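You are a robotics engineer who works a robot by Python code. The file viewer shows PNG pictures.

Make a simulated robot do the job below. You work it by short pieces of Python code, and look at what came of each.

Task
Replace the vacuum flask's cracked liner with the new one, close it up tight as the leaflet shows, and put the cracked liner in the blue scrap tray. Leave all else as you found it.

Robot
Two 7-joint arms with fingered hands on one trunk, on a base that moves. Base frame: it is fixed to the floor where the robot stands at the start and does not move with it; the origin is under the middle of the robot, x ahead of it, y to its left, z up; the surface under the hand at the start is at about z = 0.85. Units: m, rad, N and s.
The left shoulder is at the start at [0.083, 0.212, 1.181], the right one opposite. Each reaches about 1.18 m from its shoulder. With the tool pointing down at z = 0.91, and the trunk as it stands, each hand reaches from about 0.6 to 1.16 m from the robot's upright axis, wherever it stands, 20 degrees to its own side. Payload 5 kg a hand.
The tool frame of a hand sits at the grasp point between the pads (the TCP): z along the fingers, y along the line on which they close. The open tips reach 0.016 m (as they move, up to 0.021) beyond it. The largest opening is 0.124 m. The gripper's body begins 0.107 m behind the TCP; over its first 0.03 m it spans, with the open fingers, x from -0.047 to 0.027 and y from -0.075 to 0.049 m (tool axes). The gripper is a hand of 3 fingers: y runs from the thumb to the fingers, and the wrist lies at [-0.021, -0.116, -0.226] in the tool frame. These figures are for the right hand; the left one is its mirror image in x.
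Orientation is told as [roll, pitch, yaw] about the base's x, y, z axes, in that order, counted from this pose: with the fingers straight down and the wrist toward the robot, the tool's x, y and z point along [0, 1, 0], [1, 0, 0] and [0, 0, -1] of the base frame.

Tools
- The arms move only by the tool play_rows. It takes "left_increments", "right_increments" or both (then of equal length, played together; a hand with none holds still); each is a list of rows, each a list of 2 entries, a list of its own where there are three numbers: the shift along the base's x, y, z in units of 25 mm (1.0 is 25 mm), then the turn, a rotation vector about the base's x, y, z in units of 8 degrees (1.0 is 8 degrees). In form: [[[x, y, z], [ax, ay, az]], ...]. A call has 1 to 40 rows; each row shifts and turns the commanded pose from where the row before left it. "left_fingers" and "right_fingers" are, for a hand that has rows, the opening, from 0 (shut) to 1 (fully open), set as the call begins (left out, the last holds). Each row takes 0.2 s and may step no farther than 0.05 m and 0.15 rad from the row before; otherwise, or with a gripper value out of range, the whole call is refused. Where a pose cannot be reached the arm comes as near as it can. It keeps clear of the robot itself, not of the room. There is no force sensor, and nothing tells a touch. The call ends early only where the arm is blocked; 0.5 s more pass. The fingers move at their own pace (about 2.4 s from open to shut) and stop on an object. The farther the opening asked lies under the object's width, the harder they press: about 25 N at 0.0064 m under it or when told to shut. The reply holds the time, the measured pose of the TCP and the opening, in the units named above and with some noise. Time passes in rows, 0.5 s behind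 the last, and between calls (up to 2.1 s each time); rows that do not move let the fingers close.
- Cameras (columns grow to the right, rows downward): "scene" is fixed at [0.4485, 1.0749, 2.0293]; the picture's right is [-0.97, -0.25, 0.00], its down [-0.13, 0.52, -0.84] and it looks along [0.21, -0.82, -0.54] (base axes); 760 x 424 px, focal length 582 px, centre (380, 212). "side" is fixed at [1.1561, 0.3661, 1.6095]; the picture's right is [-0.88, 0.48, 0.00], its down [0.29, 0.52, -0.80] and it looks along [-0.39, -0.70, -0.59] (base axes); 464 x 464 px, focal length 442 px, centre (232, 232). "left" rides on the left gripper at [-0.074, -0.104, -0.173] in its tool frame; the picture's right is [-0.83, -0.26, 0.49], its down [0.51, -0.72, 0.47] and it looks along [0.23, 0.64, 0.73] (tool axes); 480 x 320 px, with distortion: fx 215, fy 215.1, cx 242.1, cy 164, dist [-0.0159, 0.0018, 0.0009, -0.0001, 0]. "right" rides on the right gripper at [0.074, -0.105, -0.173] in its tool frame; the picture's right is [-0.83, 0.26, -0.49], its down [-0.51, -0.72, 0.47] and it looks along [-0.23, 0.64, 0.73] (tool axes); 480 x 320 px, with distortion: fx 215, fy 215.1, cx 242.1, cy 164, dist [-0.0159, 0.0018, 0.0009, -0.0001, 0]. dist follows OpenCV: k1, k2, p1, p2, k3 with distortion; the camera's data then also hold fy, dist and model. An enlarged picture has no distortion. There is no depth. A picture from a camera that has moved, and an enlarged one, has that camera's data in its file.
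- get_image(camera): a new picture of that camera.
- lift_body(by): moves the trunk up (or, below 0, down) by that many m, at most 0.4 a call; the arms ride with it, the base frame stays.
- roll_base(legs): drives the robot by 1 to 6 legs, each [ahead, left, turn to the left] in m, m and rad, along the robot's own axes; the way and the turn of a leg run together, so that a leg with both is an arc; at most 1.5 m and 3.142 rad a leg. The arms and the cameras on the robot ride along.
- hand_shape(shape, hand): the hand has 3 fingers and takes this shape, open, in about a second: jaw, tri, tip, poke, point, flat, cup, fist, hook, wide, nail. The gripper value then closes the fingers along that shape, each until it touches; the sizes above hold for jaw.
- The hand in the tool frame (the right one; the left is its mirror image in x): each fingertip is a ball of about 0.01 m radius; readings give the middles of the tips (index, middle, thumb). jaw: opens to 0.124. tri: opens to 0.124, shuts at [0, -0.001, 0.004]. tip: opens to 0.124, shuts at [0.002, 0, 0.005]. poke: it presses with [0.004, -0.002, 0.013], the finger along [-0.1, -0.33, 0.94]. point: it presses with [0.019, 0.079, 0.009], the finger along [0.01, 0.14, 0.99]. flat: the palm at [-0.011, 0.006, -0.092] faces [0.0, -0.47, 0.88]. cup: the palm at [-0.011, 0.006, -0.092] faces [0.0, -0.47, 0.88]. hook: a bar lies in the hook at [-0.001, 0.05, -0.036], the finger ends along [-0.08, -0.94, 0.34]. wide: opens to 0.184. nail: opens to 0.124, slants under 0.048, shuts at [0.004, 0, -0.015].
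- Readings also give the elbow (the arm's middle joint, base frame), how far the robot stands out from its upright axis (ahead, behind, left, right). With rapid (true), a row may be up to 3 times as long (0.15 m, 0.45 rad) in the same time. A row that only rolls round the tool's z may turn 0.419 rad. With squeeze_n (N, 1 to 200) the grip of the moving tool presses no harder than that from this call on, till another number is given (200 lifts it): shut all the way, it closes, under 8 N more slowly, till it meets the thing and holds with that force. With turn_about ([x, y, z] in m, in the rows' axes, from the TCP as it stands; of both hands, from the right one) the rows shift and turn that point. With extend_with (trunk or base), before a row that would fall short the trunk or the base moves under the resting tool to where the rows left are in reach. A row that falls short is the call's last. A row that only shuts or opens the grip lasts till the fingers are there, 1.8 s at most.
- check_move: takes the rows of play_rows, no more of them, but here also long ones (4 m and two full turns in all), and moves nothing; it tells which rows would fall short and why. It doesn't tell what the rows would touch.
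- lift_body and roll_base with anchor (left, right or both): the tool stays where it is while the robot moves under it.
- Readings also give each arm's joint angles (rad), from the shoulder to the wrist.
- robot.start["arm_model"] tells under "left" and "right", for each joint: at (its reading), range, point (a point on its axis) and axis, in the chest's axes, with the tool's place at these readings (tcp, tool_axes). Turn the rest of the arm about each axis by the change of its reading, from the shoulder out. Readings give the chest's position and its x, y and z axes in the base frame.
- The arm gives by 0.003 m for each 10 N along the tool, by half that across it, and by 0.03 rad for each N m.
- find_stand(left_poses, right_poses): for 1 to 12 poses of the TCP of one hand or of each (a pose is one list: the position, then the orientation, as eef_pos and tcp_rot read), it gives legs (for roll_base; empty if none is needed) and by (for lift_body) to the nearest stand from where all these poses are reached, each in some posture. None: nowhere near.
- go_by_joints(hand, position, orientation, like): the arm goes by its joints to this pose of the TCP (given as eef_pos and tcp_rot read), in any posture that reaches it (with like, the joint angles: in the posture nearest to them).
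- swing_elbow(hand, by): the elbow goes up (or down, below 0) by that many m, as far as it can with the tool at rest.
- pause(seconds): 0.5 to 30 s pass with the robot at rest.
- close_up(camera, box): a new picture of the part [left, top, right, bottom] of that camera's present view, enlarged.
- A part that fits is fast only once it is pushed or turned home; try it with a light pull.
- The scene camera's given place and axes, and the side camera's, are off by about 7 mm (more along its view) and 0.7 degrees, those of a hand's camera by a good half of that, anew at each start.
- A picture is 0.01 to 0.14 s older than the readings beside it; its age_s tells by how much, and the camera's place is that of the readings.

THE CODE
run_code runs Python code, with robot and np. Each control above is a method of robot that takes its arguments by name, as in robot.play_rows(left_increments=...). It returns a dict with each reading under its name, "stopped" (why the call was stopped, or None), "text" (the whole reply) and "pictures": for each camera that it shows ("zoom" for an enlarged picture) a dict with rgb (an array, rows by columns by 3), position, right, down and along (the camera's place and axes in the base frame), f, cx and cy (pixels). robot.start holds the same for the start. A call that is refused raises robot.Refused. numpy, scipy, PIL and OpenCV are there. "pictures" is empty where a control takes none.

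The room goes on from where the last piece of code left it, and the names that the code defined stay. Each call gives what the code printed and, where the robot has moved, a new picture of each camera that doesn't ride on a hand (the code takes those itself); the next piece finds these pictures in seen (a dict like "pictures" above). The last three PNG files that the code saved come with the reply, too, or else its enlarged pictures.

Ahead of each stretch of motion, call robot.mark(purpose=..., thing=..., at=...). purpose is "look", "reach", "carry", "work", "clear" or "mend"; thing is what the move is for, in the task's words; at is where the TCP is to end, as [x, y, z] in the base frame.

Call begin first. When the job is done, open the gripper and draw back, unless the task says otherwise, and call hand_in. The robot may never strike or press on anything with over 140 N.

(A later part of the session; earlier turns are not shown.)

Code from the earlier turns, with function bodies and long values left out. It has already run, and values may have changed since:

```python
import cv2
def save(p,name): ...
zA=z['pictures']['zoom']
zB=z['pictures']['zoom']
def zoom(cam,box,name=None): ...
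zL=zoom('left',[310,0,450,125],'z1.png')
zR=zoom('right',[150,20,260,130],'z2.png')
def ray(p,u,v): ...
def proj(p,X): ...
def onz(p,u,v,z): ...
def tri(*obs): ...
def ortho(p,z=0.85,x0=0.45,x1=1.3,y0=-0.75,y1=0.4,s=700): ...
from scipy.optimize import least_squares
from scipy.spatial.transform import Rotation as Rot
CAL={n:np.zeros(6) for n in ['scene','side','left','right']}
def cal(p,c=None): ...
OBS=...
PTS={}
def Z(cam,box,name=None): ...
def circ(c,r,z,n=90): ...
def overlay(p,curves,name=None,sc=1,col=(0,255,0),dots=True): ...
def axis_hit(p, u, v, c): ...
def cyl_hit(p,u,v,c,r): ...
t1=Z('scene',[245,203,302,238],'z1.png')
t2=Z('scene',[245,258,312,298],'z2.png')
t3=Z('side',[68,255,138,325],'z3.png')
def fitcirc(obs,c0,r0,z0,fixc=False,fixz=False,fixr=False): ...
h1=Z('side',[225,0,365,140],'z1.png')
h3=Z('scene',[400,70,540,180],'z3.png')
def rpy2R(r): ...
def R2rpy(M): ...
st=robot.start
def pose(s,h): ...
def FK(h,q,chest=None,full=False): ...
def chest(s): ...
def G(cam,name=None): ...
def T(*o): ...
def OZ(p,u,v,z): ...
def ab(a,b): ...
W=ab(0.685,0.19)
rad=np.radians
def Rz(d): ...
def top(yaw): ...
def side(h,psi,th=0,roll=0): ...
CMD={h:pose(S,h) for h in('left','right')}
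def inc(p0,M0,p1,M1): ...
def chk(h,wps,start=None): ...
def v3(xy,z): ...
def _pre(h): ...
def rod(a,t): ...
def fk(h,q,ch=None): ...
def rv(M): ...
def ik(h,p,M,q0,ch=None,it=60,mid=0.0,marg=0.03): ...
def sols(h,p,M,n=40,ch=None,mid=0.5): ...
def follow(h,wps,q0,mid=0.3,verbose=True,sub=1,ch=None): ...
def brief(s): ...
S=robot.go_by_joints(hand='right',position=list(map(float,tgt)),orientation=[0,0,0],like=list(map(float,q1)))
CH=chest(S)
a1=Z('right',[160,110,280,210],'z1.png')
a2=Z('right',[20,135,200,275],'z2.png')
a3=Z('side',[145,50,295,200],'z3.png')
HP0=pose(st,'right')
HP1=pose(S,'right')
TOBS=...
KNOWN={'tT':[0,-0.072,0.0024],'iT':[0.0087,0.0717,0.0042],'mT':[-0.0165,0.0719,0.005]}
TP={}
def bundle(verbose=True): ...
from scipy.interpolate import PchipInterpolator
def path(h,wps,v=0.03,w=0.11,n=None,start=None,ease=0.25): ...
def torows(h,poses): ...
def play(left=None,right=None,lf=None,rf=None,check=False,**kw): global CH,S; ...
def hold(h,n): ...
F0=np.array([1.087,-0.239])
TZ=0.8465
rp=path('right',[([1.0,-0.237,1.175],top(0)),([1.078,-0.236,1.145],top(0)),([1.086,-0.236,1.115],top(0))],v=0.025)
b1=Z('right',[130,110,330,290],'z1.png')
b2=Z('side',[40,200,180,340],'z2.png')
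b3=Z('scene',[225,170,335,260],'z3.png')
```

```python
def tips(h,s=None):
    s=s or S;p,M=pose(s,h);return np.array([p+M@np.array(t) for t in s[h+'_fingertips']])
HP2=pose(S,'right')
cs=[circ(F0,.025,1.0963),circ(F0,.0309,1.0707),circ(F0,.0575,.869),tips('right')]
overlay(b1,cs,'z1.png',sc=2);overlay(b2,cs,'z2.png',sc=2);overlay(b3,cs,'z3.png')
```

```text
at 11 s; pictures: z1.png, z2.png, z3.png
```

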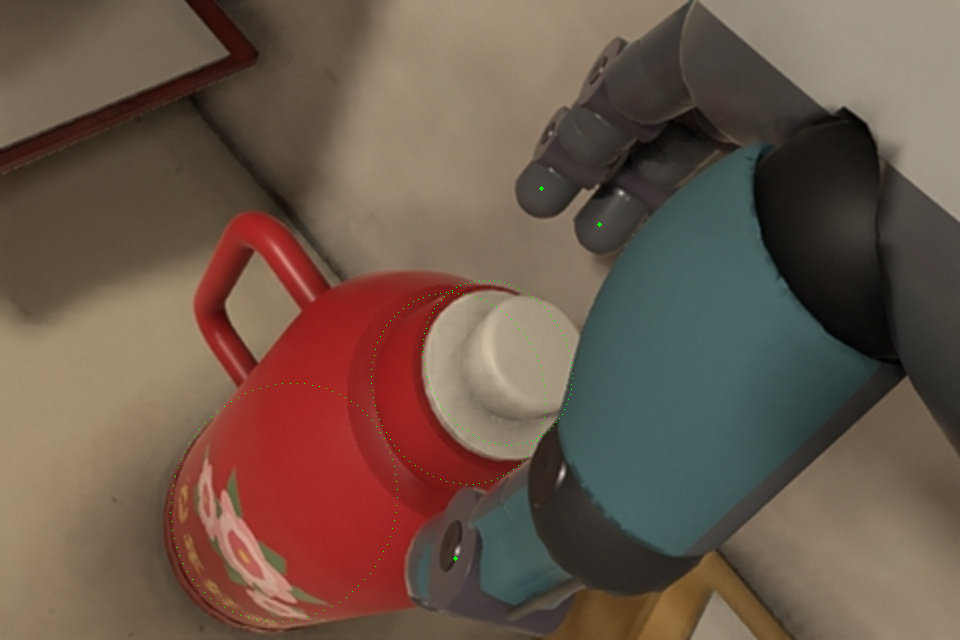

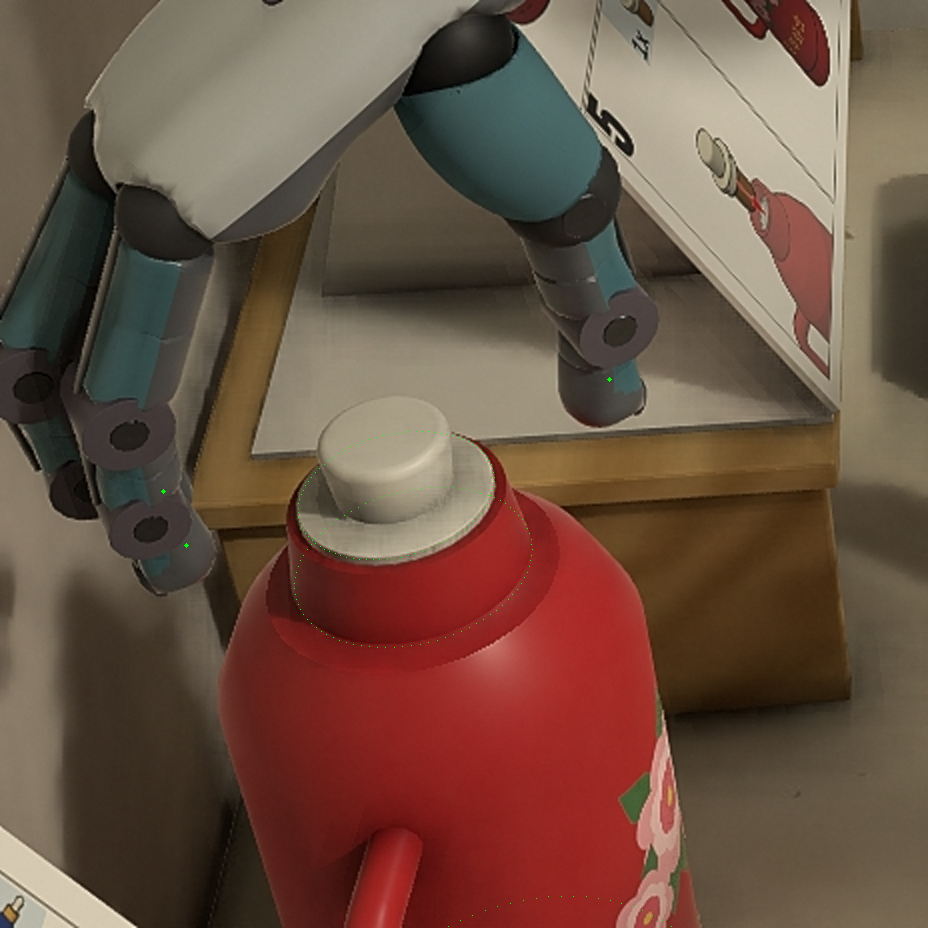

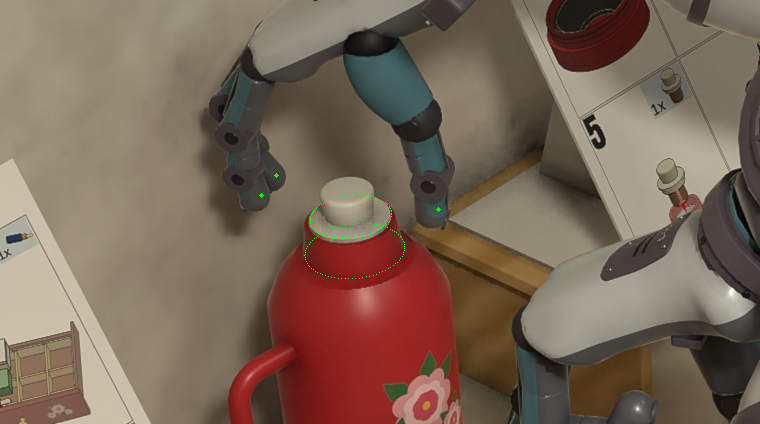

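```python
tp=np.array(S['right_fingertips'])
for n,k,o in [('i74',0,[(b2,88,277),(b3,254,196),(b1,272,94)]),('m74',1,[(b3,271,177),(b1,305,112)]),('t74',2,[(b2,300,194),(b3,432,213)])]:
    TOBS[n]=[(p,u,v,HP2) for p,u,v in o];KNOWN[n]=tp[k]
OBS['stop0'].append((b1,264,177))
bundle(False);print(PTS['stop0'],PTS['liner0'],PTS['tcorner'])
fl=fitcirc([(t1,[(277,165),(300,200),(370,215),(440,200),(487,150),(470,120),(295,132)]),(t3,[(111,140),(130,177),(190,194),(260,174),(308,115),(290,82)]),(b1,[(212,175),(218,200),(245,229),(222,155),(240,146)])],F0,.025,1.1);print(fl)
rp=path('right',[([1.0865,-0.2355,1.089],top(0))],v=0.01)
play(right=rp)
play(right=hold('right',1),rf=0.0)
b2=Z('side',[40,200,180,400],'z2.png')
b3=Z('scene',[225,170,335,300],'z3.png')
```

```text
{'scene': array([ 0.0043, -0.0018,  0.0101, -0.0061,  0.0081,  0.0077]), 'side': array([-0.0029,  0.002 , -0.0058, -0.0029,  0.0032,  0.0044]), 'left': array([-0.0022, -0.0009,  0.0033,  0.0046, -0.0055,  0.0058]), 'right': array([ 0.001 ,  0.0004,  0.0005, -0.0044,  0.0056, -0.0048])} cost 56.085314105726724
[ 1.0836 -0.2389  1.1166] [ 0.6224 -0.2809  1.0758] [ 0.4045 -0.5948  0.8466]
(array([ 1.0845, -0.2412]), np.float64(0.0251), np.float64(1.096), np.float64(1.67))
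t 12.5 stopped None
left [0.7861 0.0951 1.2043] [0. 0. 0.] open 0.1189 q [1.983, 0.496, -0.803, 1.747, 0.918, -1.936, 0.859] el [0.5178, 0.4165, 1.1415]
right [ 1.0864 -0.2351  1.0892] [0.1 0.1 0.1] open 0.0916 q [2.25, 0.339, -1.477, 0.602, 1.351, -1.127, 0.291] el [0.5417, -0.3388, 1.2337]
chest [0.0659, 0.0016, 1.1867] [0.523, 0.0, 0.8523] base [-0.0024, -0.0, 0.003]
["right joints allow a turn about the tool's z of: [0.698, -0.349]"]
right dev mm [-0.1  0.4  0.2] deg [0.1 0.1 0.1] tips [[0.0088, 0.0559, 0.0051], [-0.0147, 0.0564, 0.0053], [-0.0001, -0.0573, 0.0042]]
t 14.7 stopped None
left [0.7862 0.0953 1.2039] [0. 0. 0.] open 0.1189 q [1.983, 0.496, -0.803, 1.747, 0.918, -1.936, 0.859] el [0.5178, 0.4165, 1.1415]
right [ 1.0865 -0.235   1.0888] [0.1 0.1 0.1] open 0.0489 q [2.25, 0.339, -1.477, 0.604, 1.351, -1.127, 0.291] el [0.5417, -0.3388, 1.2337]
chest [0.0661, 0.0016, 1.1867] [0.5231, 0.0, 0.8522] base [-0.0024, -0.0, 0.003]
["right joints allow a turn about the tool's z of: [0.698, -0.349]"]
right dev mm [ 0.   0.5 -0.2] deg [0.1 0.1 0.1] tips [[0.0088, 0.0318, 0.0052], [-0.0157, 0.0332, 0.0048], [-0.0002, -0.0367, 0.0029]]
at 15 s; pictures: scene, side, z2.png, z3.png
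```

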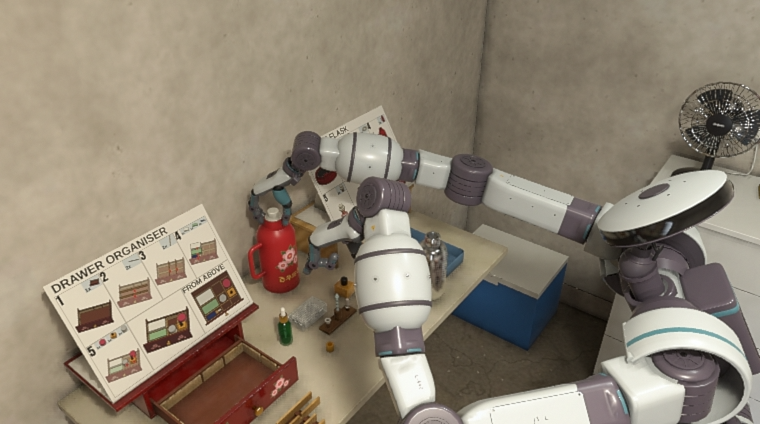

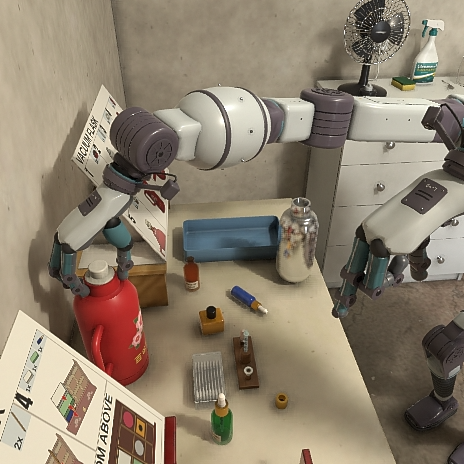

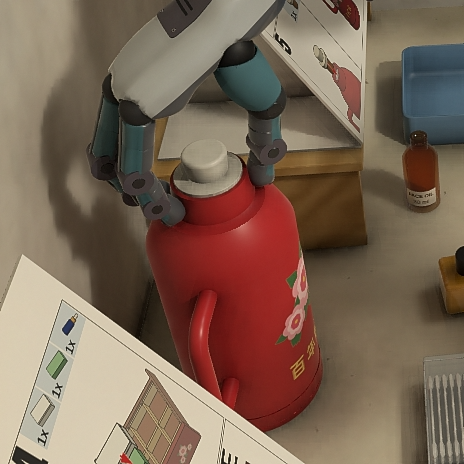

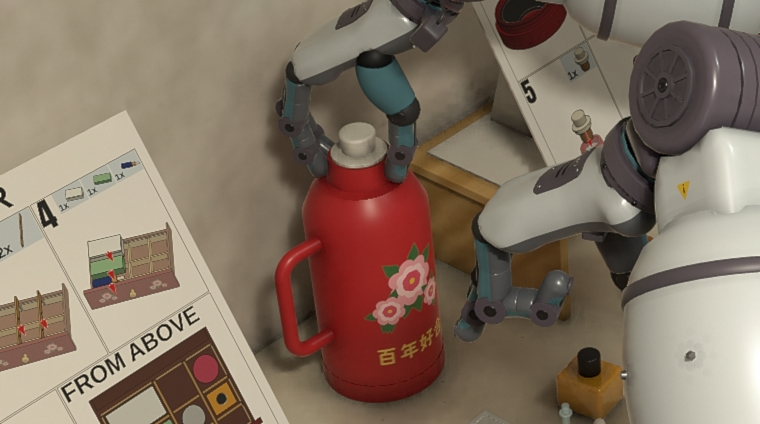

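```python
F0=np.array([1.0855,-0.2405]);GRIP0=CMD['right']
def dirv(psi): return np.array([np.cos(rad(psi)),np.sin(rad(psi))])
PSI=-35
def slerp(A,B,u): return Rot.from_rotvec(Rot.from_matrix(B@A.T).as_rotvec()*u).as_matrix()@A
ML=side('left',PSI,0,0);M0=CMD['left'][1]
lp=path('left',[([0.69,0.13,1.12],slerp(M0,ML,0.4)),([0.60,0.07,0.98],slerp(M0,ML,0.85)),(v3(W-0.13*dirv(PSI),0.915),ML)],n=28)
rp=path('right',[([1.08,-0.234,1.115],top(0)),([1.0,-0.215,1.185],top(-3)),([0.89,-0.175,1.215],top(-15)),([0.78,-0.125,1.21],top(-32)),(v3(W+[0.012,-0.003],1.16),top(-45)),(v3(W+[0.004,0.003],1.10),top(-50))],n=34,ease=0.2)
play(left=lp,right=rp,check=True)
o=follow('left',[(i,*x) for i,x in enumerate(lp)][::4],S['left_joint angles'])
```

```text
34 rows: left hand would fall short: row 15, 16, 17, 18, 19, 20, 21 (row 15: joint 4 at its end (1 is at the shoulder); short by 0.018 m and 0.07 rad; another posture of the arm reaches the last pose; with extend_with the robot looks for a place from which the rows are in reach)
left fingertips at the last pose, as now bent (base frame): [[0.639, 0.031, 0.914], [0.549, 0.008, 0.901], [0.558, -0.082, 0.914]]
right fingertips at the last pose, as now bent (base frame): [[0.735, -0.112, 1.095], [0.718, -0.13, 1.095], [0.684, -0.066, 1.097]]
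0 [ 2.36  0.67 -1.35  1.75  1.25 -1.59  1.05] err 0.000 [0.47 0.48 1.28]
4 [ 2.3   0.78 -1.3   1.9   1.2  -1.53  1.21] err 0.000 [0.44 0.52 1.25]
8 [ 2.09  0.96 -1.17  2.19  1.   -1.4   1.56] err 0.000 [0.38 0.59 1.18]
12 [ 1.7   1.06 -0.98  2.45  0.62 -1.33  1.96] err 0.000 [0.33 0.62 1.09]
16 [ 1.23  0.96 -0.89  2.48  0.02 -1.22  2.31] err 0.050 [0.29 0.59 0.96]
20 [ 0.44  0.26 -0.46  2.48 -0.55 -0.93  1.99] err 0.014 [0.06 0.32 0.71]
24 [ 0.28 -0.   -0.5   2.36 -0.86 -0.69  2.12] err 0.000 [-0.01  0.19  0.71]
at 15 s; pictures: scene, side
```

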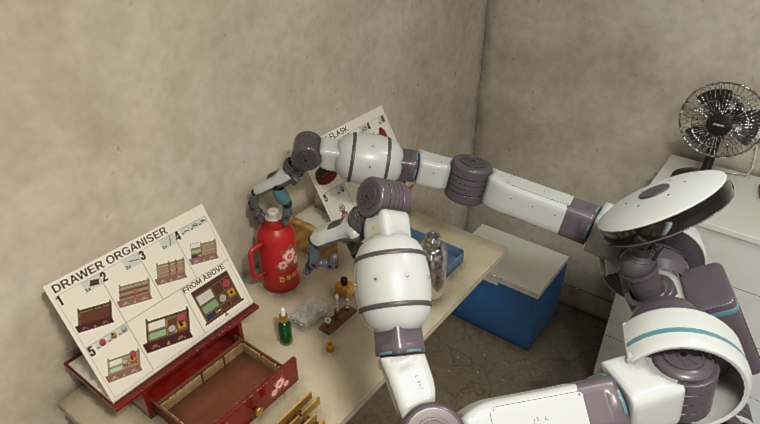

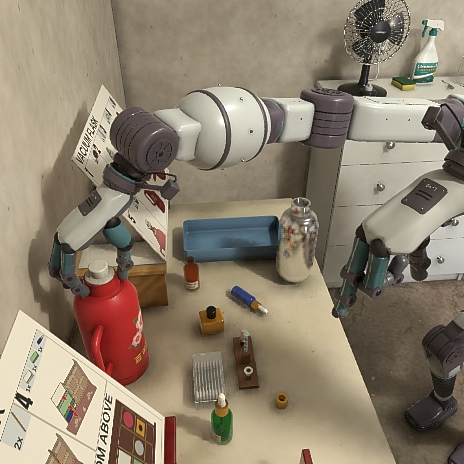

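```python
lp=path('left',[([0.76,0.11,1.09],slerp(M0,ML,0.35)),([0.68,0.05,0.975],slerp(M0,ML,0.75)),(v3(W-0.125*dirv(PSI),0.915),ML)],n=25)
play(left=lp,right=rp,check=True)
o=follow('left',[(i,*x) for i,x in enumerate(lp)][::3],S['left_joint angles'],mid=0.05)
HANDPTS={'right':np.array([[.009,.09,.004],[-.016,.09,.005],[0,-.09,.002],[.01,.07,-.045],[-.017,.092,-.05],[.015,.04,-.1],[-.015,.046,-.1],[-.022,0,-.11],[.01,0,-.11],[.005,-.06,-.06],[.015,-.035,-.117],[-.021,-.05,-.15],[-.021,-.116,-.226],[.074,-.105,-.173]])}
HANDPTS['left']=HANDPTS['right']*[-1,1,1]
HANDR=np.array([.011,.011,.011,.014,.014,.015,.015,.02,.02,.016,.022,.035,.06,.025])
def hp(h,x): return x[0]+HANDPTS[h]@x[1].T
def handgap(lp,rp):
    N=max(len(lp),len(rp));out=[]
    for i in range(N):
        a=hp('left',lp[min(i,len(lp)-1)]);b=hp('right',rp[min(i,len(rp)-1)])
        out.append((np.linalg.norm(a[:,None]-b[None],axis=2)-HANDR[:,None]-HANDR[None]).min())
    return np.round(out,2)
print(handgap(lp,rp))
print('low',[round((hp('left',x)[:12,2]-HANDR[:12]).min(),3) for x in lp[10:]])
print('to flask',[round((np.linalg.norm(hp('left',lp[min(i,len(lp)-1)])[:,:2]-rp[i][0][:2],axis=1)-HANDR).min()-.0575,3) for i in range(10,34)])
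```

```text
34 rows: every row is in reach
left fingertips at the last pose, as now bent (base frame): [[0.643, 0.028, 0.914], [0.553, 0.004, 0.901], [0.562, -0.085, 0.913]]
right fingertips at the last pose, as now bent (base frame): [[0.735, -0.112, 1.095], [0.718, -0.13, 1.095], [0.684, -0.066, 1.097]]
0 [ 2.12  0.59 -1.02  1.75  1.07 -1.79  0.96] err 0.000 [0.5  0.45 1.2 ]
3 [ 2.14  0.69 -1.11  1.83  1.1  -1.65  1.1 ] err 0.000 [0.47 0.49 1.2 ]
6 [ 2.03  0.81 -1.12  2.    0.99 -1.47  1.36] err 0.000 [0.43 0.54 1.16]
9 [ 1.85  0.92 -1.1   2.17  0.75 -1.31  1.68] err 0.000 [0.39 0.57 1.11]
12 [ 1.59  0.94 -1.05  2.31  0.39 -1.25  2.02] err 0.000 [0.36 0.58 1.04]
15 [ 1.25  0.82 -0.95  2.39 -0.06 -1.29  2.26] err 0.000 [0.32 0.54 0.92]
18 [ 0.86  0.59 -0.84  2.39 -0.53 -1.23  2.37] err 0.000 [0.23 0.46 0.79]
21 [ 0.58  0.33 -0.76  2.34 -0.9  -1.06  2.45] err 0.000 [0.12 0.35 0.72]
24 [ 0.44  0.19 -0.7   2.31 -1.02 -0.92  2.46] err 0.000 [0.06 0.28 0.7 ]
[0.24 0.24 0.25 0.26 0.26 0.28 0.29 0.3  0.32 0.33 0.34 0.33 0.33 0.33 0.32 0.32 0.31 0.31 0.31 0.3  0.3  0.29 0.29 0.28 0.27 0.25 0.23 0.22 0.2
 0.19 0.18 0.17 0.17 0.17]
low [np.float64(1.038), np.float64(1.022), np.float64(1.006), np.float64(0.991), np.float64(0.977), np.float64(0.964), np.float64(0.951), np.float64(0.94), np.float64(0.923), np.float64(0.903), np.float64(0.887), np.float64(0.874), np.float64(0.866), np.float64(0.861), np.float64(0.859)]
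to flask [np.float64(0.309), np.float64(0.302), np.float64(0.291), np.float64(0.279), np.float64(0.266), np.float64(0.253), np.float64(0.24), np.float64(0.225), np.float64(0.209), np.float64(0.192), np.float64(0.175), np.float64(0.158), np.float64(0.143), np.float64(0.127), np.float64(0.112), np.float64(0.099), np.float64(0.091), np.float64(0.086), np.float64(0.083), np.float64(0.082), np.float64(0.081), np.float64(0.08), np.float64(0.08), np.float64(0.08)]
at 15 s; pictures: scene, side
```

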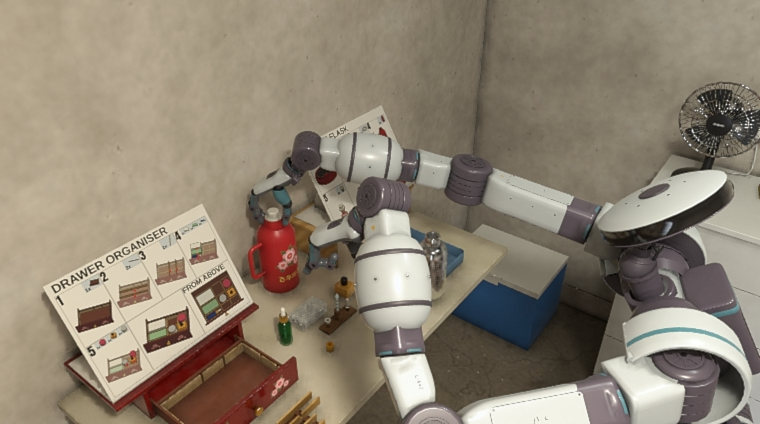

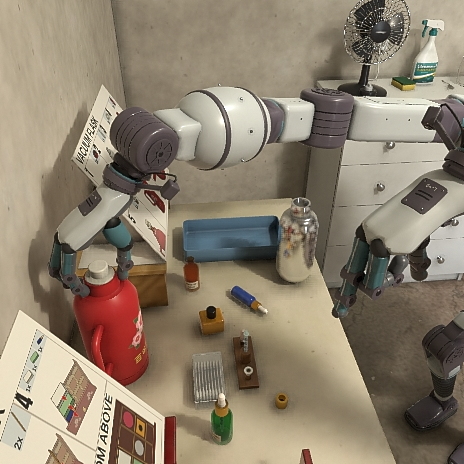

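```python
robot.mark(purpose='reach',thing='vacuum flask body, to steady it',at=[float(W[0]),float(W[1]),0.915])
S=robot.hand_shape(shape='wide',hand='left');print(S['left_opening'],S['left_fingertips'])
robot.mark(purpose='carry',thing='vacuum flask',at=[float(W[0]),float(W[1]),1.089])
play(right=path('right',[([1.08,-0.234,1.115],top(0))],v=0.008))
b2=Z('side',[40,200,180,400],'z2.png')
b3=Z('scene',[225,170,335,300],'z3.png')
```

```text
0.1833 [[-0.0082, 0.0999, -0.019], [0.0164, 0.0986, -0.0164], [0.0004, -0.1025, -0.0185]]
t 17.8 stopped None
left [0.7885 0.0956 1.2013] [0.  0.1 0. ] open 0.1835 q [1.983, 0.496, -0.803, 1.747, 0.918, -1.936, 0.859] el [0.5178, 0.4165, 1.1415]
right [ 1.0805 -0.2324  1.1154] [0.  0.2 0.1] open 0.0468 q [2.276, 0.346, -1.463, 0.623, 1.344, -1.164, 0.3] el [0.5396, -0.3387, 1.2525]
chest [0.0678, -0.0006, 1.1863] [0.5239, -0.0002, 0.8518] base [-0.0024, -0.0, 0.003]
["right joints allow a turn about the tool's z of: [0.873, -0.349]"]
right dev mm [0.5 1.6 0.4] deg [-0.   0.2  0.1] tips [[0.0088, 0.0318, 0.0052], [-0.0161, 0.0324, 0.0047], [0.0, -0.0371, 0.0028]]
at 18 s; pictures: scene, side, z2.png, z3.png
```

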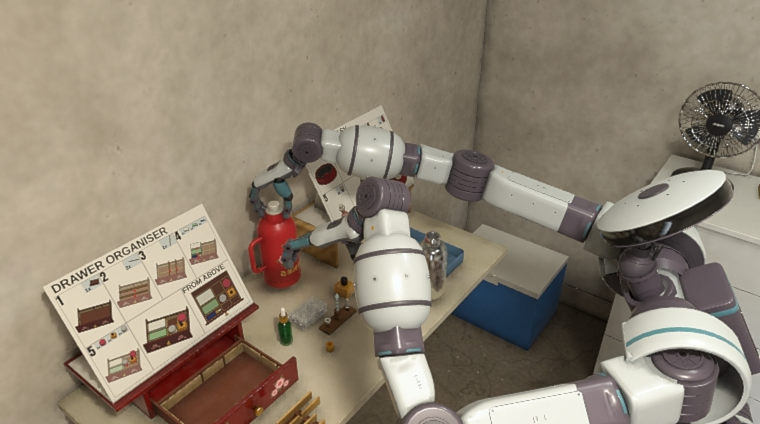

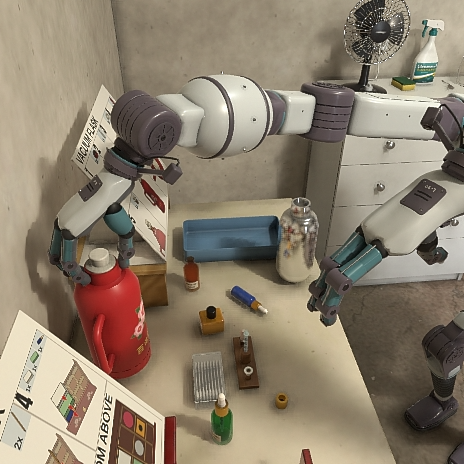

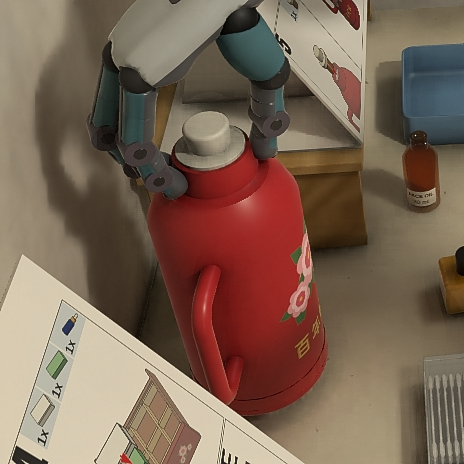

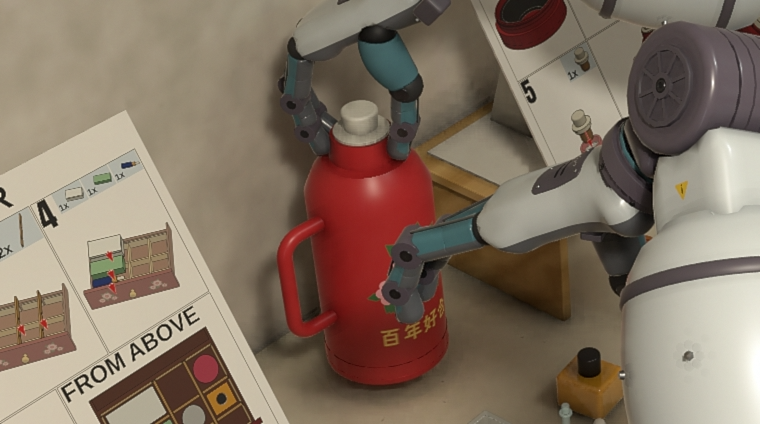

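```python
rp=path('right',[([1.01,-0.217,1.18],top(-3)),([0.89,-0.175,1.215],top(-15)),([0.78,-0.125,1.21],top(-32)),(v3(W+[0.012,0.0],1.16),top(-45)),(v3(W+[0.004,0.003],1.10),top(-50))],n=32,ease=0.22)
lp=path('left',[([0.76,0.11,1.09],slerp(M0,ML,0.35)),([0.68,0.05,0.975],slerp(M0,ML,0.75)),(v3(W-0.125*dirv(PSI),0.915),ML)],n=25)
t=play(left=lp,right=rp,check=True)
if 'every row' in t:
    play(left=lp,right=rp,lf=0.8)
    c1=G('left','z1.png');c2=Z('side',[240,170,464,420],'z2.png');c3=Z('scene',[300,190,480,380],'z3.png')
```

```text
32 rows: every row is in reach
left fingertips at the last pose, as now bent (base frame): [[0.644, 0.069, 0.922], [0.645, 0.068, 0.898], [0.526, -0.098, 0.912]]
right fingertips at the last pose, as now bent (base frame): [[0.735, -0.111, 1.095], [0.717, -0.129, 1.095], [0.685, -0.064, 1.097]]
t 24.5 stopped None
left [ 0.6024 -0.0242  0.9135] [-89.7  -0.1  54.8] open 0.1462 q [0.494, 0.26, -0.75, 2.313, -1.016, -0.993, 2.506] el [0.0796, 0.3111, 0.7031]
right [ 0.7072 -0.0941  1.1015] [  0.1   0.2 -50.1] open 0.0467 q [2.576, 0.559, -1.784, 1.922, 1.407, -1.84, 2.131] el [0.4716, -0.4327, 1.3549]
chest [0.0675, -0.0005, 1.1868] [0.5232, -0.0001, 0.8522] base [-0.0024, -0.0, 0.003]
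["left joints allow a turn about the tool's z of: [4.712, -2.094]", "right joints allow a turn about the tool's z of: [1.396, -4.712]"]
left dev mm [ 0.7  0.9 -1.5] deg [ 0.3  0.2 -0.2] tips [[-0.0093, 0.0833, -0.0027], [0.0158, 0.0828, -0.0013], [-0.0002, -0.0842, -0.0034]]
right dev mm [-0.9 -0.3  1.5] deg [ 0.2  0.1 -0.1] tips [[0.0083, 0.031, 0.0052], [-0.0149, 0.034, 0.0047], [0.0011, -0.0366, 0.0048]]
at 25 s; pictures: scene, side, z1.png, z2.png, z3.png
```

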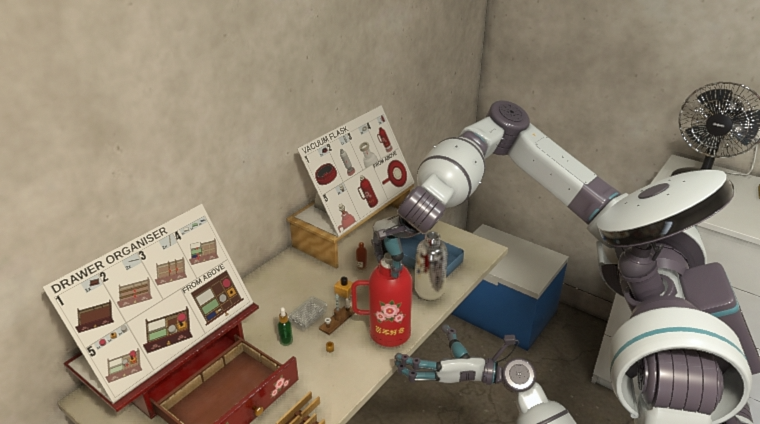

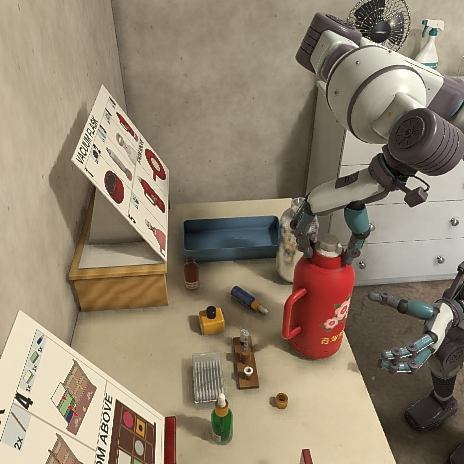

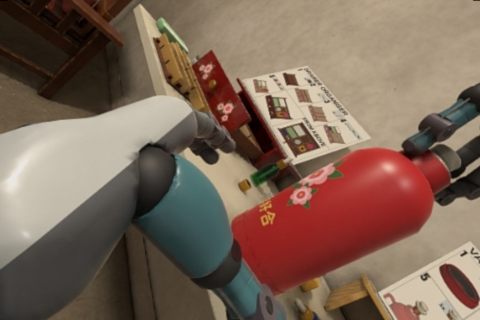

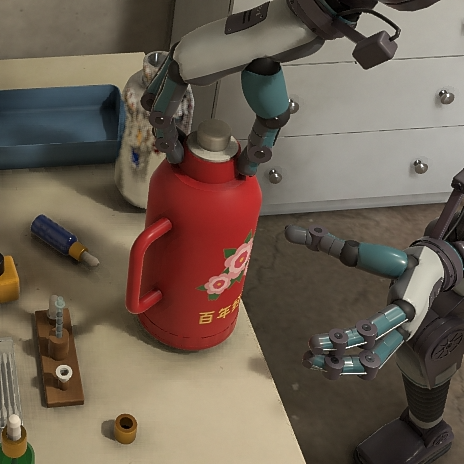

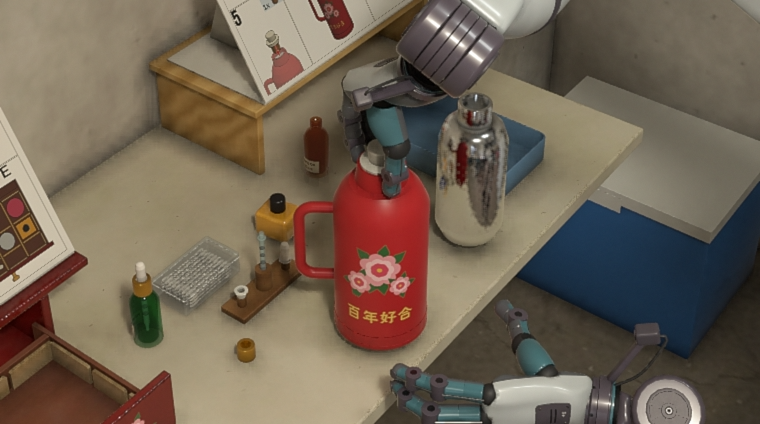

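```python
zz=Z('scene',[290,100,430,240],'z1.png')
def redmask(p):
    im=cv2.GaussianBlur(np.asarray(p['rgb']).astype(np.float32),(0,0),0.8)
    return (im[...,0]-0.5*(im[...,1]+im[...,2]))/(im.sum(2)/3+25)
from scipy.ndimage import map_coordinates
def silh(p,c0,d0,r,s0,s1,n=25,span=0.008,mask=redmask,sides=(-1,1),thr=0.35):
    """edge rays of a cylinder about the line c0+s*d0"""
    q=cal(p);m=mask(p);H,Wd=m.shape;out=[]
    for s in np.linspace(s0,s1,n):
        c=c0+s*d0;vv=c-q['position'];vv-=d0*(vv@d0);D=np.linalg.norm(vv);vv/=D;e=np.cross(d0,vv)
        for sg in sides:
            rr=np.linspace(r-span,r+span,65);X=c+np.outer(rr*np.sqrt(1-(r/D)**2),sg*e)-np.outer(rr*r/D,vv)
            uv=proj(q,X)
            if uv.min()<1 or uv[:,0].max()>Wd-2 or uv[:,1].max()>H-2: continue
            f=map_coordinates(m,[uv[:,1],uv[:,0]],order=1);a,b=np.median(f[:10]),np.median(f[-10:])
            if a-b<thr: continue
            g=f-(a+b)/2;i=np.where((g[:-1]>0)&(g[1:]<=0))[0]
            if len(i)!=1: continue
            i=i[0];w=g[i]/(g[i]-g[i+1]);out.append((p,*(uv[i]*(1-w)+uv[i+1]*w),sg))
    return out
def fitaxis(pics,c0,r=0.0565,s0=0.035,s1=0.185,fixr=True,vertical=False,**kw):
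    x=np.array([c0[0],c0[1],0,0,r])
    for it in range(3):
        c=np.array([x[0],x[1],c0[2]]);d=np.array([x[2],x[3],1]);d/=np.linalg.norm(d)
        E=sum([silh(p,c,d,r,s0,s1,span=[0.014,0.006,0.004][it],**kw) for p in pics],[])
        Rr=[ray(cal(p),u,v) for p,u,v,sg in E];O=np.array([a for a,b in Rr]);Dd=np.array([b for a,b in Rr])
        def res(x):
            c=np.array([x[0],x[1],c0[2]]);d=np.array([x[2],x[3],1]);nrm=np.cross(Dd,d);nrm/=np.linalg.norm(nrm,axis=1)[:,None]
            return np.r_[(np.abs(((O-c)*nrm).sum(1))-x[4])*1000,(x[4]-r)*(1e5 if fixr else 10),x[2:4]*(1e5 if vertical else 5)]
        s=least_squares(res,x,loss='soft_l1',f_scale=0.3,x_scale=[.001,.001,.01,.01,.001]);x=s.x
    per={}
    for (p,u,v,sg),e in zip(E,s.fun): per.setdefault((p['cam'],sg),[]).append(e)
    print('axis at z=%.3f:'%c0[2],x[:2],'tilt deg',np.round(np.degrees(x[2:4]),2),'r',round(x[4],4),{k:(len(v),round(float(np.median(v)),2)) for k,v in per.items()})
    return x
c4=Z('left',[200,110,480,310],'z2.png')
x=fitaxis([c2,c3],v3(W,0.86),fixr=False);x=fitaxis([c2,c3,c4],v3(W,0.86),fixr=False)
p,M=pose(S,'right');print('axis at tcp height',x[:2]+x[2:4]*(p[2]-.86),'tool',M.T@(v3(x[:2]+x[2:4]*(p[2]-.86),p[2])-p))
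print('orig');x0_=fitaxis([zA,zB,zL,zR,a1],v3(F0,0.8465),fixr=False)
```

```text
axis at z=0.860: [ 0.7077 -0.1173] tilt deg [-1.83  8.03] r 0.0564 {('side', 1): (20, 0.14), ('side', -1): (6, 0.33), ('scene', -1): (25, -0.01), ('scene', 1): (19, -0.07)}
axis at z=0.860: [ 0.7031 -0.0952] tilt deg [-0.28  0.35] r 0.0564 {('side', -1): (14, 0.09), ('side', 1): (12, -0.1), ('scene', -1): (25, -0.4), ('scene', 1): (19, -0.34), ('left', -1): (22, 0.55), ('left', 1): (14, 1.1)}
axis at tcp height [ 0.7019 -0.0937] tool [-0.0038 -0.0037  0.    ]
orig
axis at z=0.847: [ 1.0859 -0.2397] tilt deg [-0.23  0.01] r 0.0564 {('scene', 1): (19, -0.43), ('scene', -1): (10, 0.0), ('side', -1): (16, 0.11), ('side', 1): (24, -0.02), ('left', -1): (25, -0.33), ('left', 1): (21, 0.5), ('right', -1): (50, 0.17), ('right', 1): (40, -0.2)}
at 25 s; pictures: z1.png, z2.png
```

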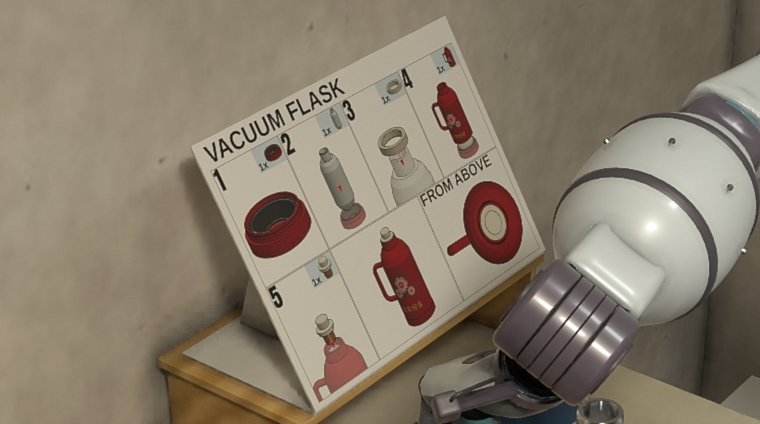

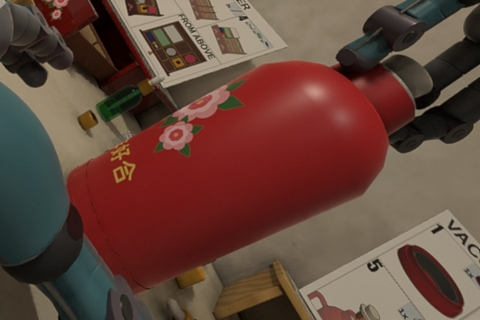

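```python
W=np.array([0.7035,-0.095])
ML=side('left',PSI,0,-3.85)
robot.mark(purpose='reach',thing='vacuum flask body, to steady it',at=[float(W[0]),float(W[1]),0.906])
p,M=CMD['right']
rp=path('right',[(p+[0,0,-0.012],M)],n=5)
lp=path('left',[(v3(W-0.002*dirv(PSI),0.907),ML)],v=0.016)
play(left=lp,right=rp)
c1=G('left','z1.png');c2=Z('side',[240,200,420,380],'z2.png');c3=Z('scene',[320,230,470,380],'z3.png')
c4=Z('left',[160,130,420,320])
x=fitaxis([c2,c3,c4],v3(W,TZ),vertical=True)
```

```text
t 27.2 stopped None
left [ 0.7032 -0.0941  0.9043] [-90.2   3.9  54.8] open 0.1462 q [0.679, 0.087, -0.742, 2.056, -0.951, -0.983, 2.531] el [0.173, 0.2293, 0.7032]
right [ 0.7066 -0.0927  1.0905] [  0.2   0.2 -50.1] open 0.0456 q [2.569, 0.557, -1.798, 1.929, 1.398, -1.826, 2.143] el [0.469, -0.4298, 1.3506]
chest [0.0669, -0.0001, 1.1853] [0.5235, 0.0002, 0.852] base [-0.0024, -0.0, 0.003]
["left joints allow a turn about the tool's z of: [6.283, -1.92]", "right joints allow a turn about the tool's z of: [1.396, -4.712]"]
left dev mm [ 1.3 -0.2 -2.7] deg [-0.1 -0.1 -0.2] tips [[-0.0093, 0.0833, -0.0027], [0.0158, 0.0828, -0.0013], [-0.0002, -0.0842, -0.0034]]
right dev mm [-1.5  1.1  2.5] deg [ 0.3  0.  -0.1] tips [[0.0079, 0.03, 0.006], [-0.0149, 0.034, 0.0047], [-0.0005, -0.0376, 0.0037]]
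axis at z=0.847: [ 0.7023 -0.0938] tilt deg [-0.  0.] r 0.0565 {('side', -1): (14, 0.41), ('side', 1): (12, -0.11), ('scene', -1): (25, -0.4), ('scene', 1): (20, -0.04), ('left', -1): (19, 0.36), ('left', 1): (6, 2.39)}
at 27 s; pictures: scene, side, z1.png, z2.png, z3.png
```

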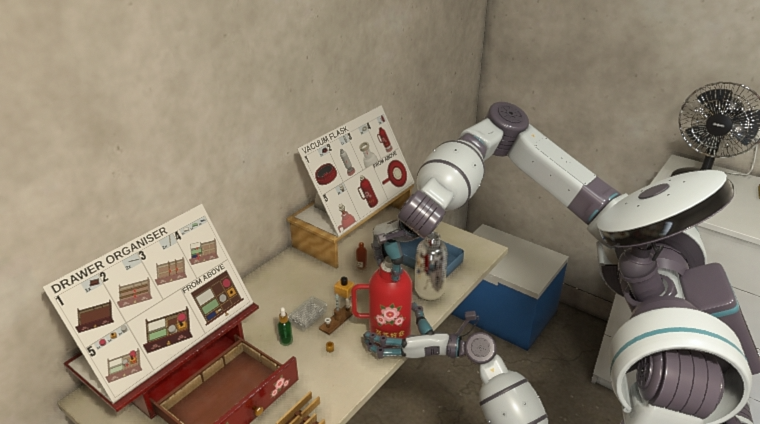

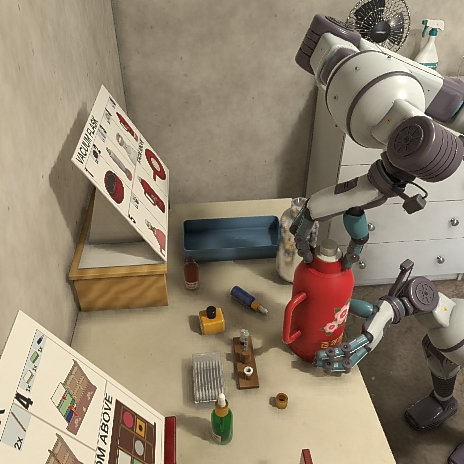

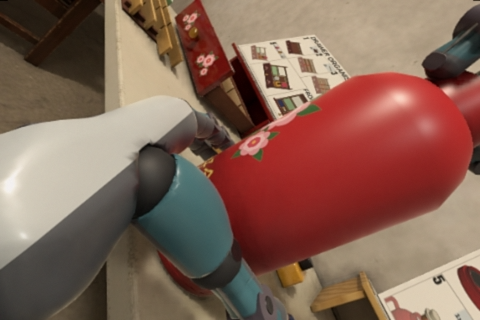

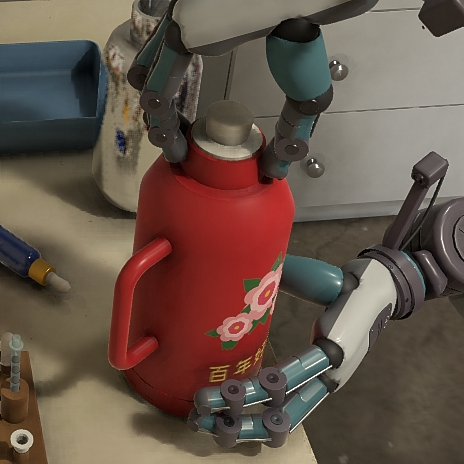

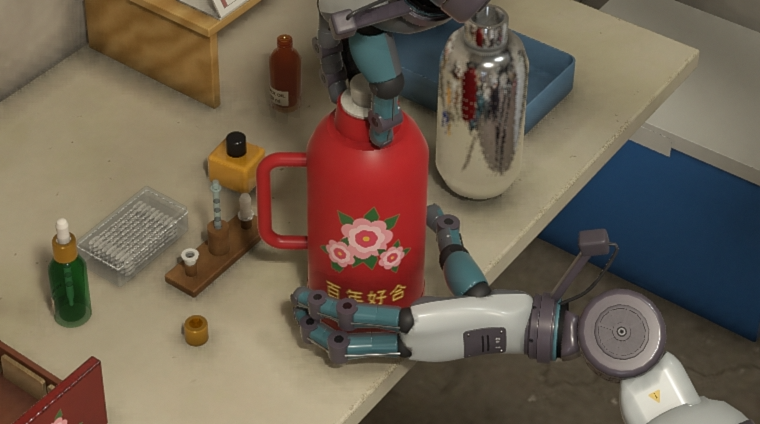

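```python
play(left=hold('left',1),lf=0.0)
robot.mark(purpose='reach',thing='flask stopper',at=[0.704,-0.093,1.11])
play(right=hold('right',1),rf=0.66)
c2=Z('side',[240,200,420,380],'z2.png');c3=Z('scene',[320,230,470,380],'z3.png');c5=Z('right',[130,110,330,290],'z1.png')
x=fitaxis([c2,c3,c5],v3(W,TZ),s0=0.08)
```

```text
t 29.3 stopped None
left [ 0.7011 -0.0942  0.9051] [-90.2   3.4  54.6] open 0.1139 q [0.679, 0.091, -0.744, 2.056, -0.955, -0.977, 2.531] el [0.1705, 0.2333, 0.7038]
right [ 0.707  -0.0928  1.0906] [  0.2   0.1 -50. ] open 0.0455 q [2.569, 0.557, -1.798, 1.929, 1.396, -1.824, 2.142] el [0.469, -0.4298, 1.3506]
chest [0.0669, -0.0004, 1.1852] [0.5234, 0.0, 0.8521] base [-0.0024, -0.0, 0.003]
["left joints allow a turn about the tool's z of: [6.283, -1.92]"]
left dev mm [-0.8 -0.3 -1.9] deg [ 0.2 -0.4 -0.4] tips [[-0.0092, 0.0645, 0.0053], [0.0152, 0.0656, 0.0043], [-0.0005, -0.0675, 0.0041]]
t 31.4 stopped None
left [ 0.7015 -0.094   0.9039] [-90.    4.   54.8] open 0.1094 q [0.681, 0.087, -0.74, 2.056, -0.948, -0.983, 2.529] el [0.1721, 0.2279, 0.7039]
right [ 0.707  -0.0936  1.0881] [  0.1   0.2 -50.1] open 0.0835 q [2.567, 0.559, -1.798, 1.929, 1.396, -1.826, 2.142] el [0.4696, -0.4368, 1.3492]
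chest [0.0667, -0.0002, 1.1852] [0.5234, 0.0001, 0.8521] base [-0.0024, -0.0, 0.003]
["right joints allow a turn about the tool's z of: [1.396, -4.712]"]
right dev mm [-1.1  0.2  0.1] deg [ 0.2  0.1 -0.1] tips [[0.0079, 0.0507, 0.0051], [-0.015, 0.0505, 0.0048], [0.0005, -0.0522, 0.0045]]
axis at z=0.847: [ 0.7032 -0.0942] tilt deg [-0.11  0.35] r 0.0565 {('side', -1): (14, -0.01), ('side', 1): (19, 0.28), ('scene', -1): (25, -0.38), ('scene', 1): (21, -0.02), ('right', -1): (25, 0.45), ('right', 1): (16, -0.1)}
at 31 s; pictures: scene, side, z2.png, z3.png, z1.png
```

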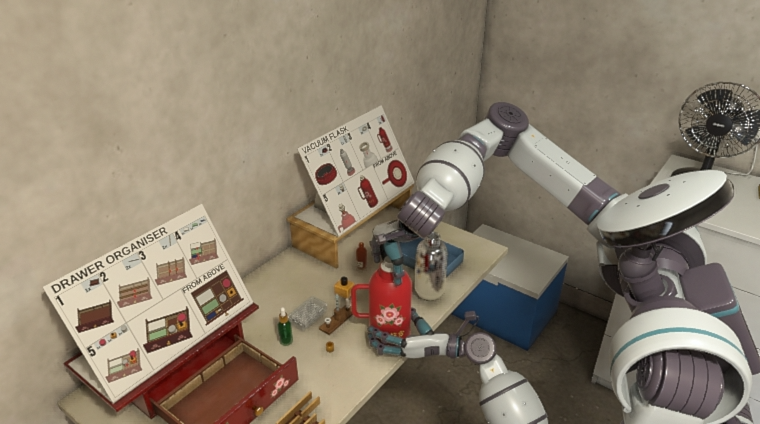

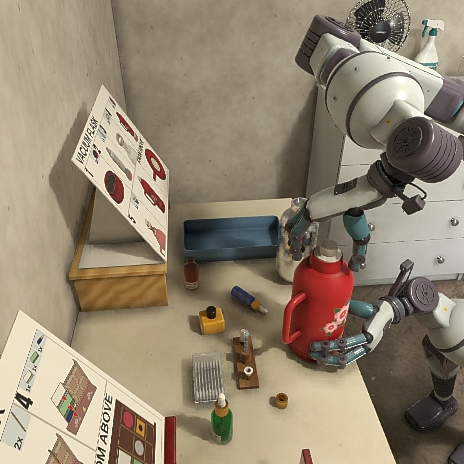

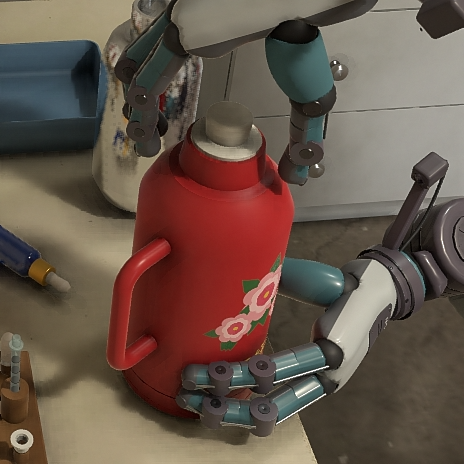

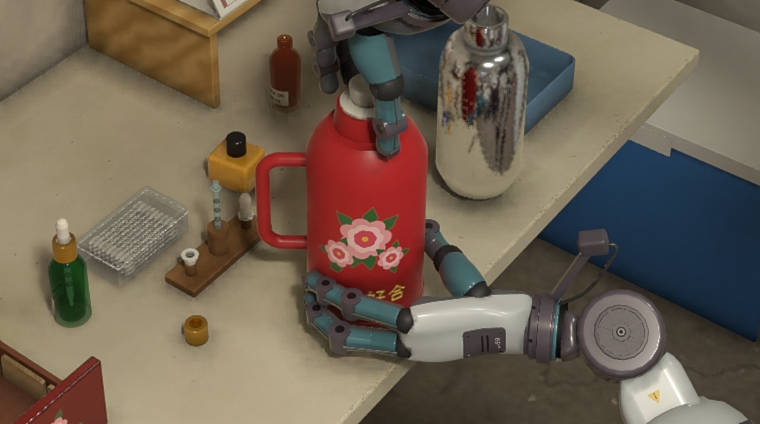

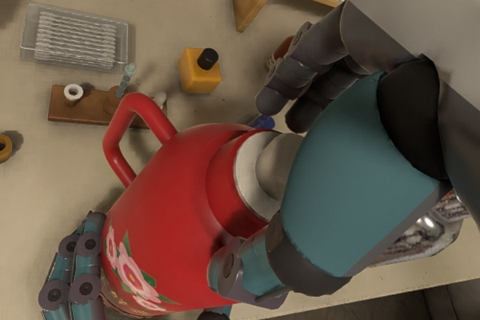

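```python
p,M=CMD['right']
play(right=path('right',[(np.r_[p[:2]-0.002*M[:2,1],1.1135],M)],v=0.01))
play(right=hold('right',1),rf=0.0)
STOPGRIP=pose(S,'right')
c2=Z('side',[280,200,380,300],'z1.png')
robot.mark(purpose='work',thing='flask stopper, pull it out',at=[0.706,-0.093,1.17])
p,M=CMD['right']
play(right=path('right',[(p+[0,0,0.02],M)],v=0.005))
c2=Z('side',[280,200,380,300],'z2.png');c3=Z('scene',[350,215,440,300],'z3.png')
```

```text
t 32.6 stopped None
left [ 0.7014 -0.0939  0.9039] [-90.    4.   54.8] open 0.1093 q [0.679, 0.087, -0.74, 2.056, -0.948, -0.983, 2.529] el [0.1721, 0.2279, 0.7039]
right [ 0.7082 -0.0915  1.1135] [  0.1   0.2 -50.1] open 0.0835 q [2.588, 0.555, -1.772, 1.911, 1.421, -1.852, 2.119] el [0.4652, -0.4346, 1.3601]
chest [0.0668, -0.0001, 1.1852] [0.5234, 0.0001, 0.8521] base [-0.0024, -0.0, 0.003]
["right joints allow a turn about the tool's z of: [1.396, -4.712]"]
right dev mm [1.4 0.8 0. ] deg [ 0.2  0.1 -0.1] tips [[0.0079, 0.0507, 0.0051], [-0.015, 0.0505, 0.0048], [0.0005, -0.0522, 0.0045]]
t 35.5 stopped None
left [ 0.7009 -0.0932  0.9035] [-90.2   3.9  54.7] open 0.1094 q [0.679, 0.089, -0.74, 2.058, -0.949, -0.983, 2.529] el [0.1713, 0.2295, 0.7026]
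right [ 0.7059 -0.0924  1.114 ] [  0.1   0.1 -50.1] open 0.0226 q [2.588, 0.555, -1.772, 1.911, 1.421, -1.852, 2.119] el [0.4652, -0.4346, 1.3601]
chest [0.0665, -0.0003, 1.1853] [0.5232, 0.0, 0.8522] base [-0.0024, -0.0, 0.003]
["right joints allow a turn about the tool's z of: [1.396, -4.712]"]
right dev mm [-0.9 -0.1  0.5] deg [ 0.1  0.  -0.1] tips [[0.0088, 0.0161, 0.0053], [-0.015, 0.0202, 0.0046], [0.0, -0.0254, 0.0036]]
t 37.0 stopped None
left [ 0.7009 -0.0932  0.9037] [-90.2   3.9  54.7] open 0.1091 q [0.679, 0.089, -0.74, 2.056, -0.949, -0.983, 2.531] el [0.1685, 0.2288, 0.7057]
right [ 0.7062 -0.0911  1.1325] [  0.1   0.2 -50.1] open 0.0231 q [2.613, 0.552, -1.766, 1.895, 1.442, -1.861, 2.1] el [0.4625, -0.4322, 1.3733]
chest [0.066, 0.0001, 1.1864] [0.5226, 0.0001, 0.8526] base [-0.0024, -0.0, 0.003]
["right joints allow a turn about the tool's z of: [1.396, -4.712]"]
right dev mm [-0.6  1.2 -1. ] deg [ 0.2  0.1 -0.1] tips [[0.0082, 0.0177, 0.0051], [-0.0163, 0.0191, 0.0038], [0.0009, -0.025, 0.0027]]
at 37 s; pictures: scene, side, z1.png, z2.png, z3.png
```

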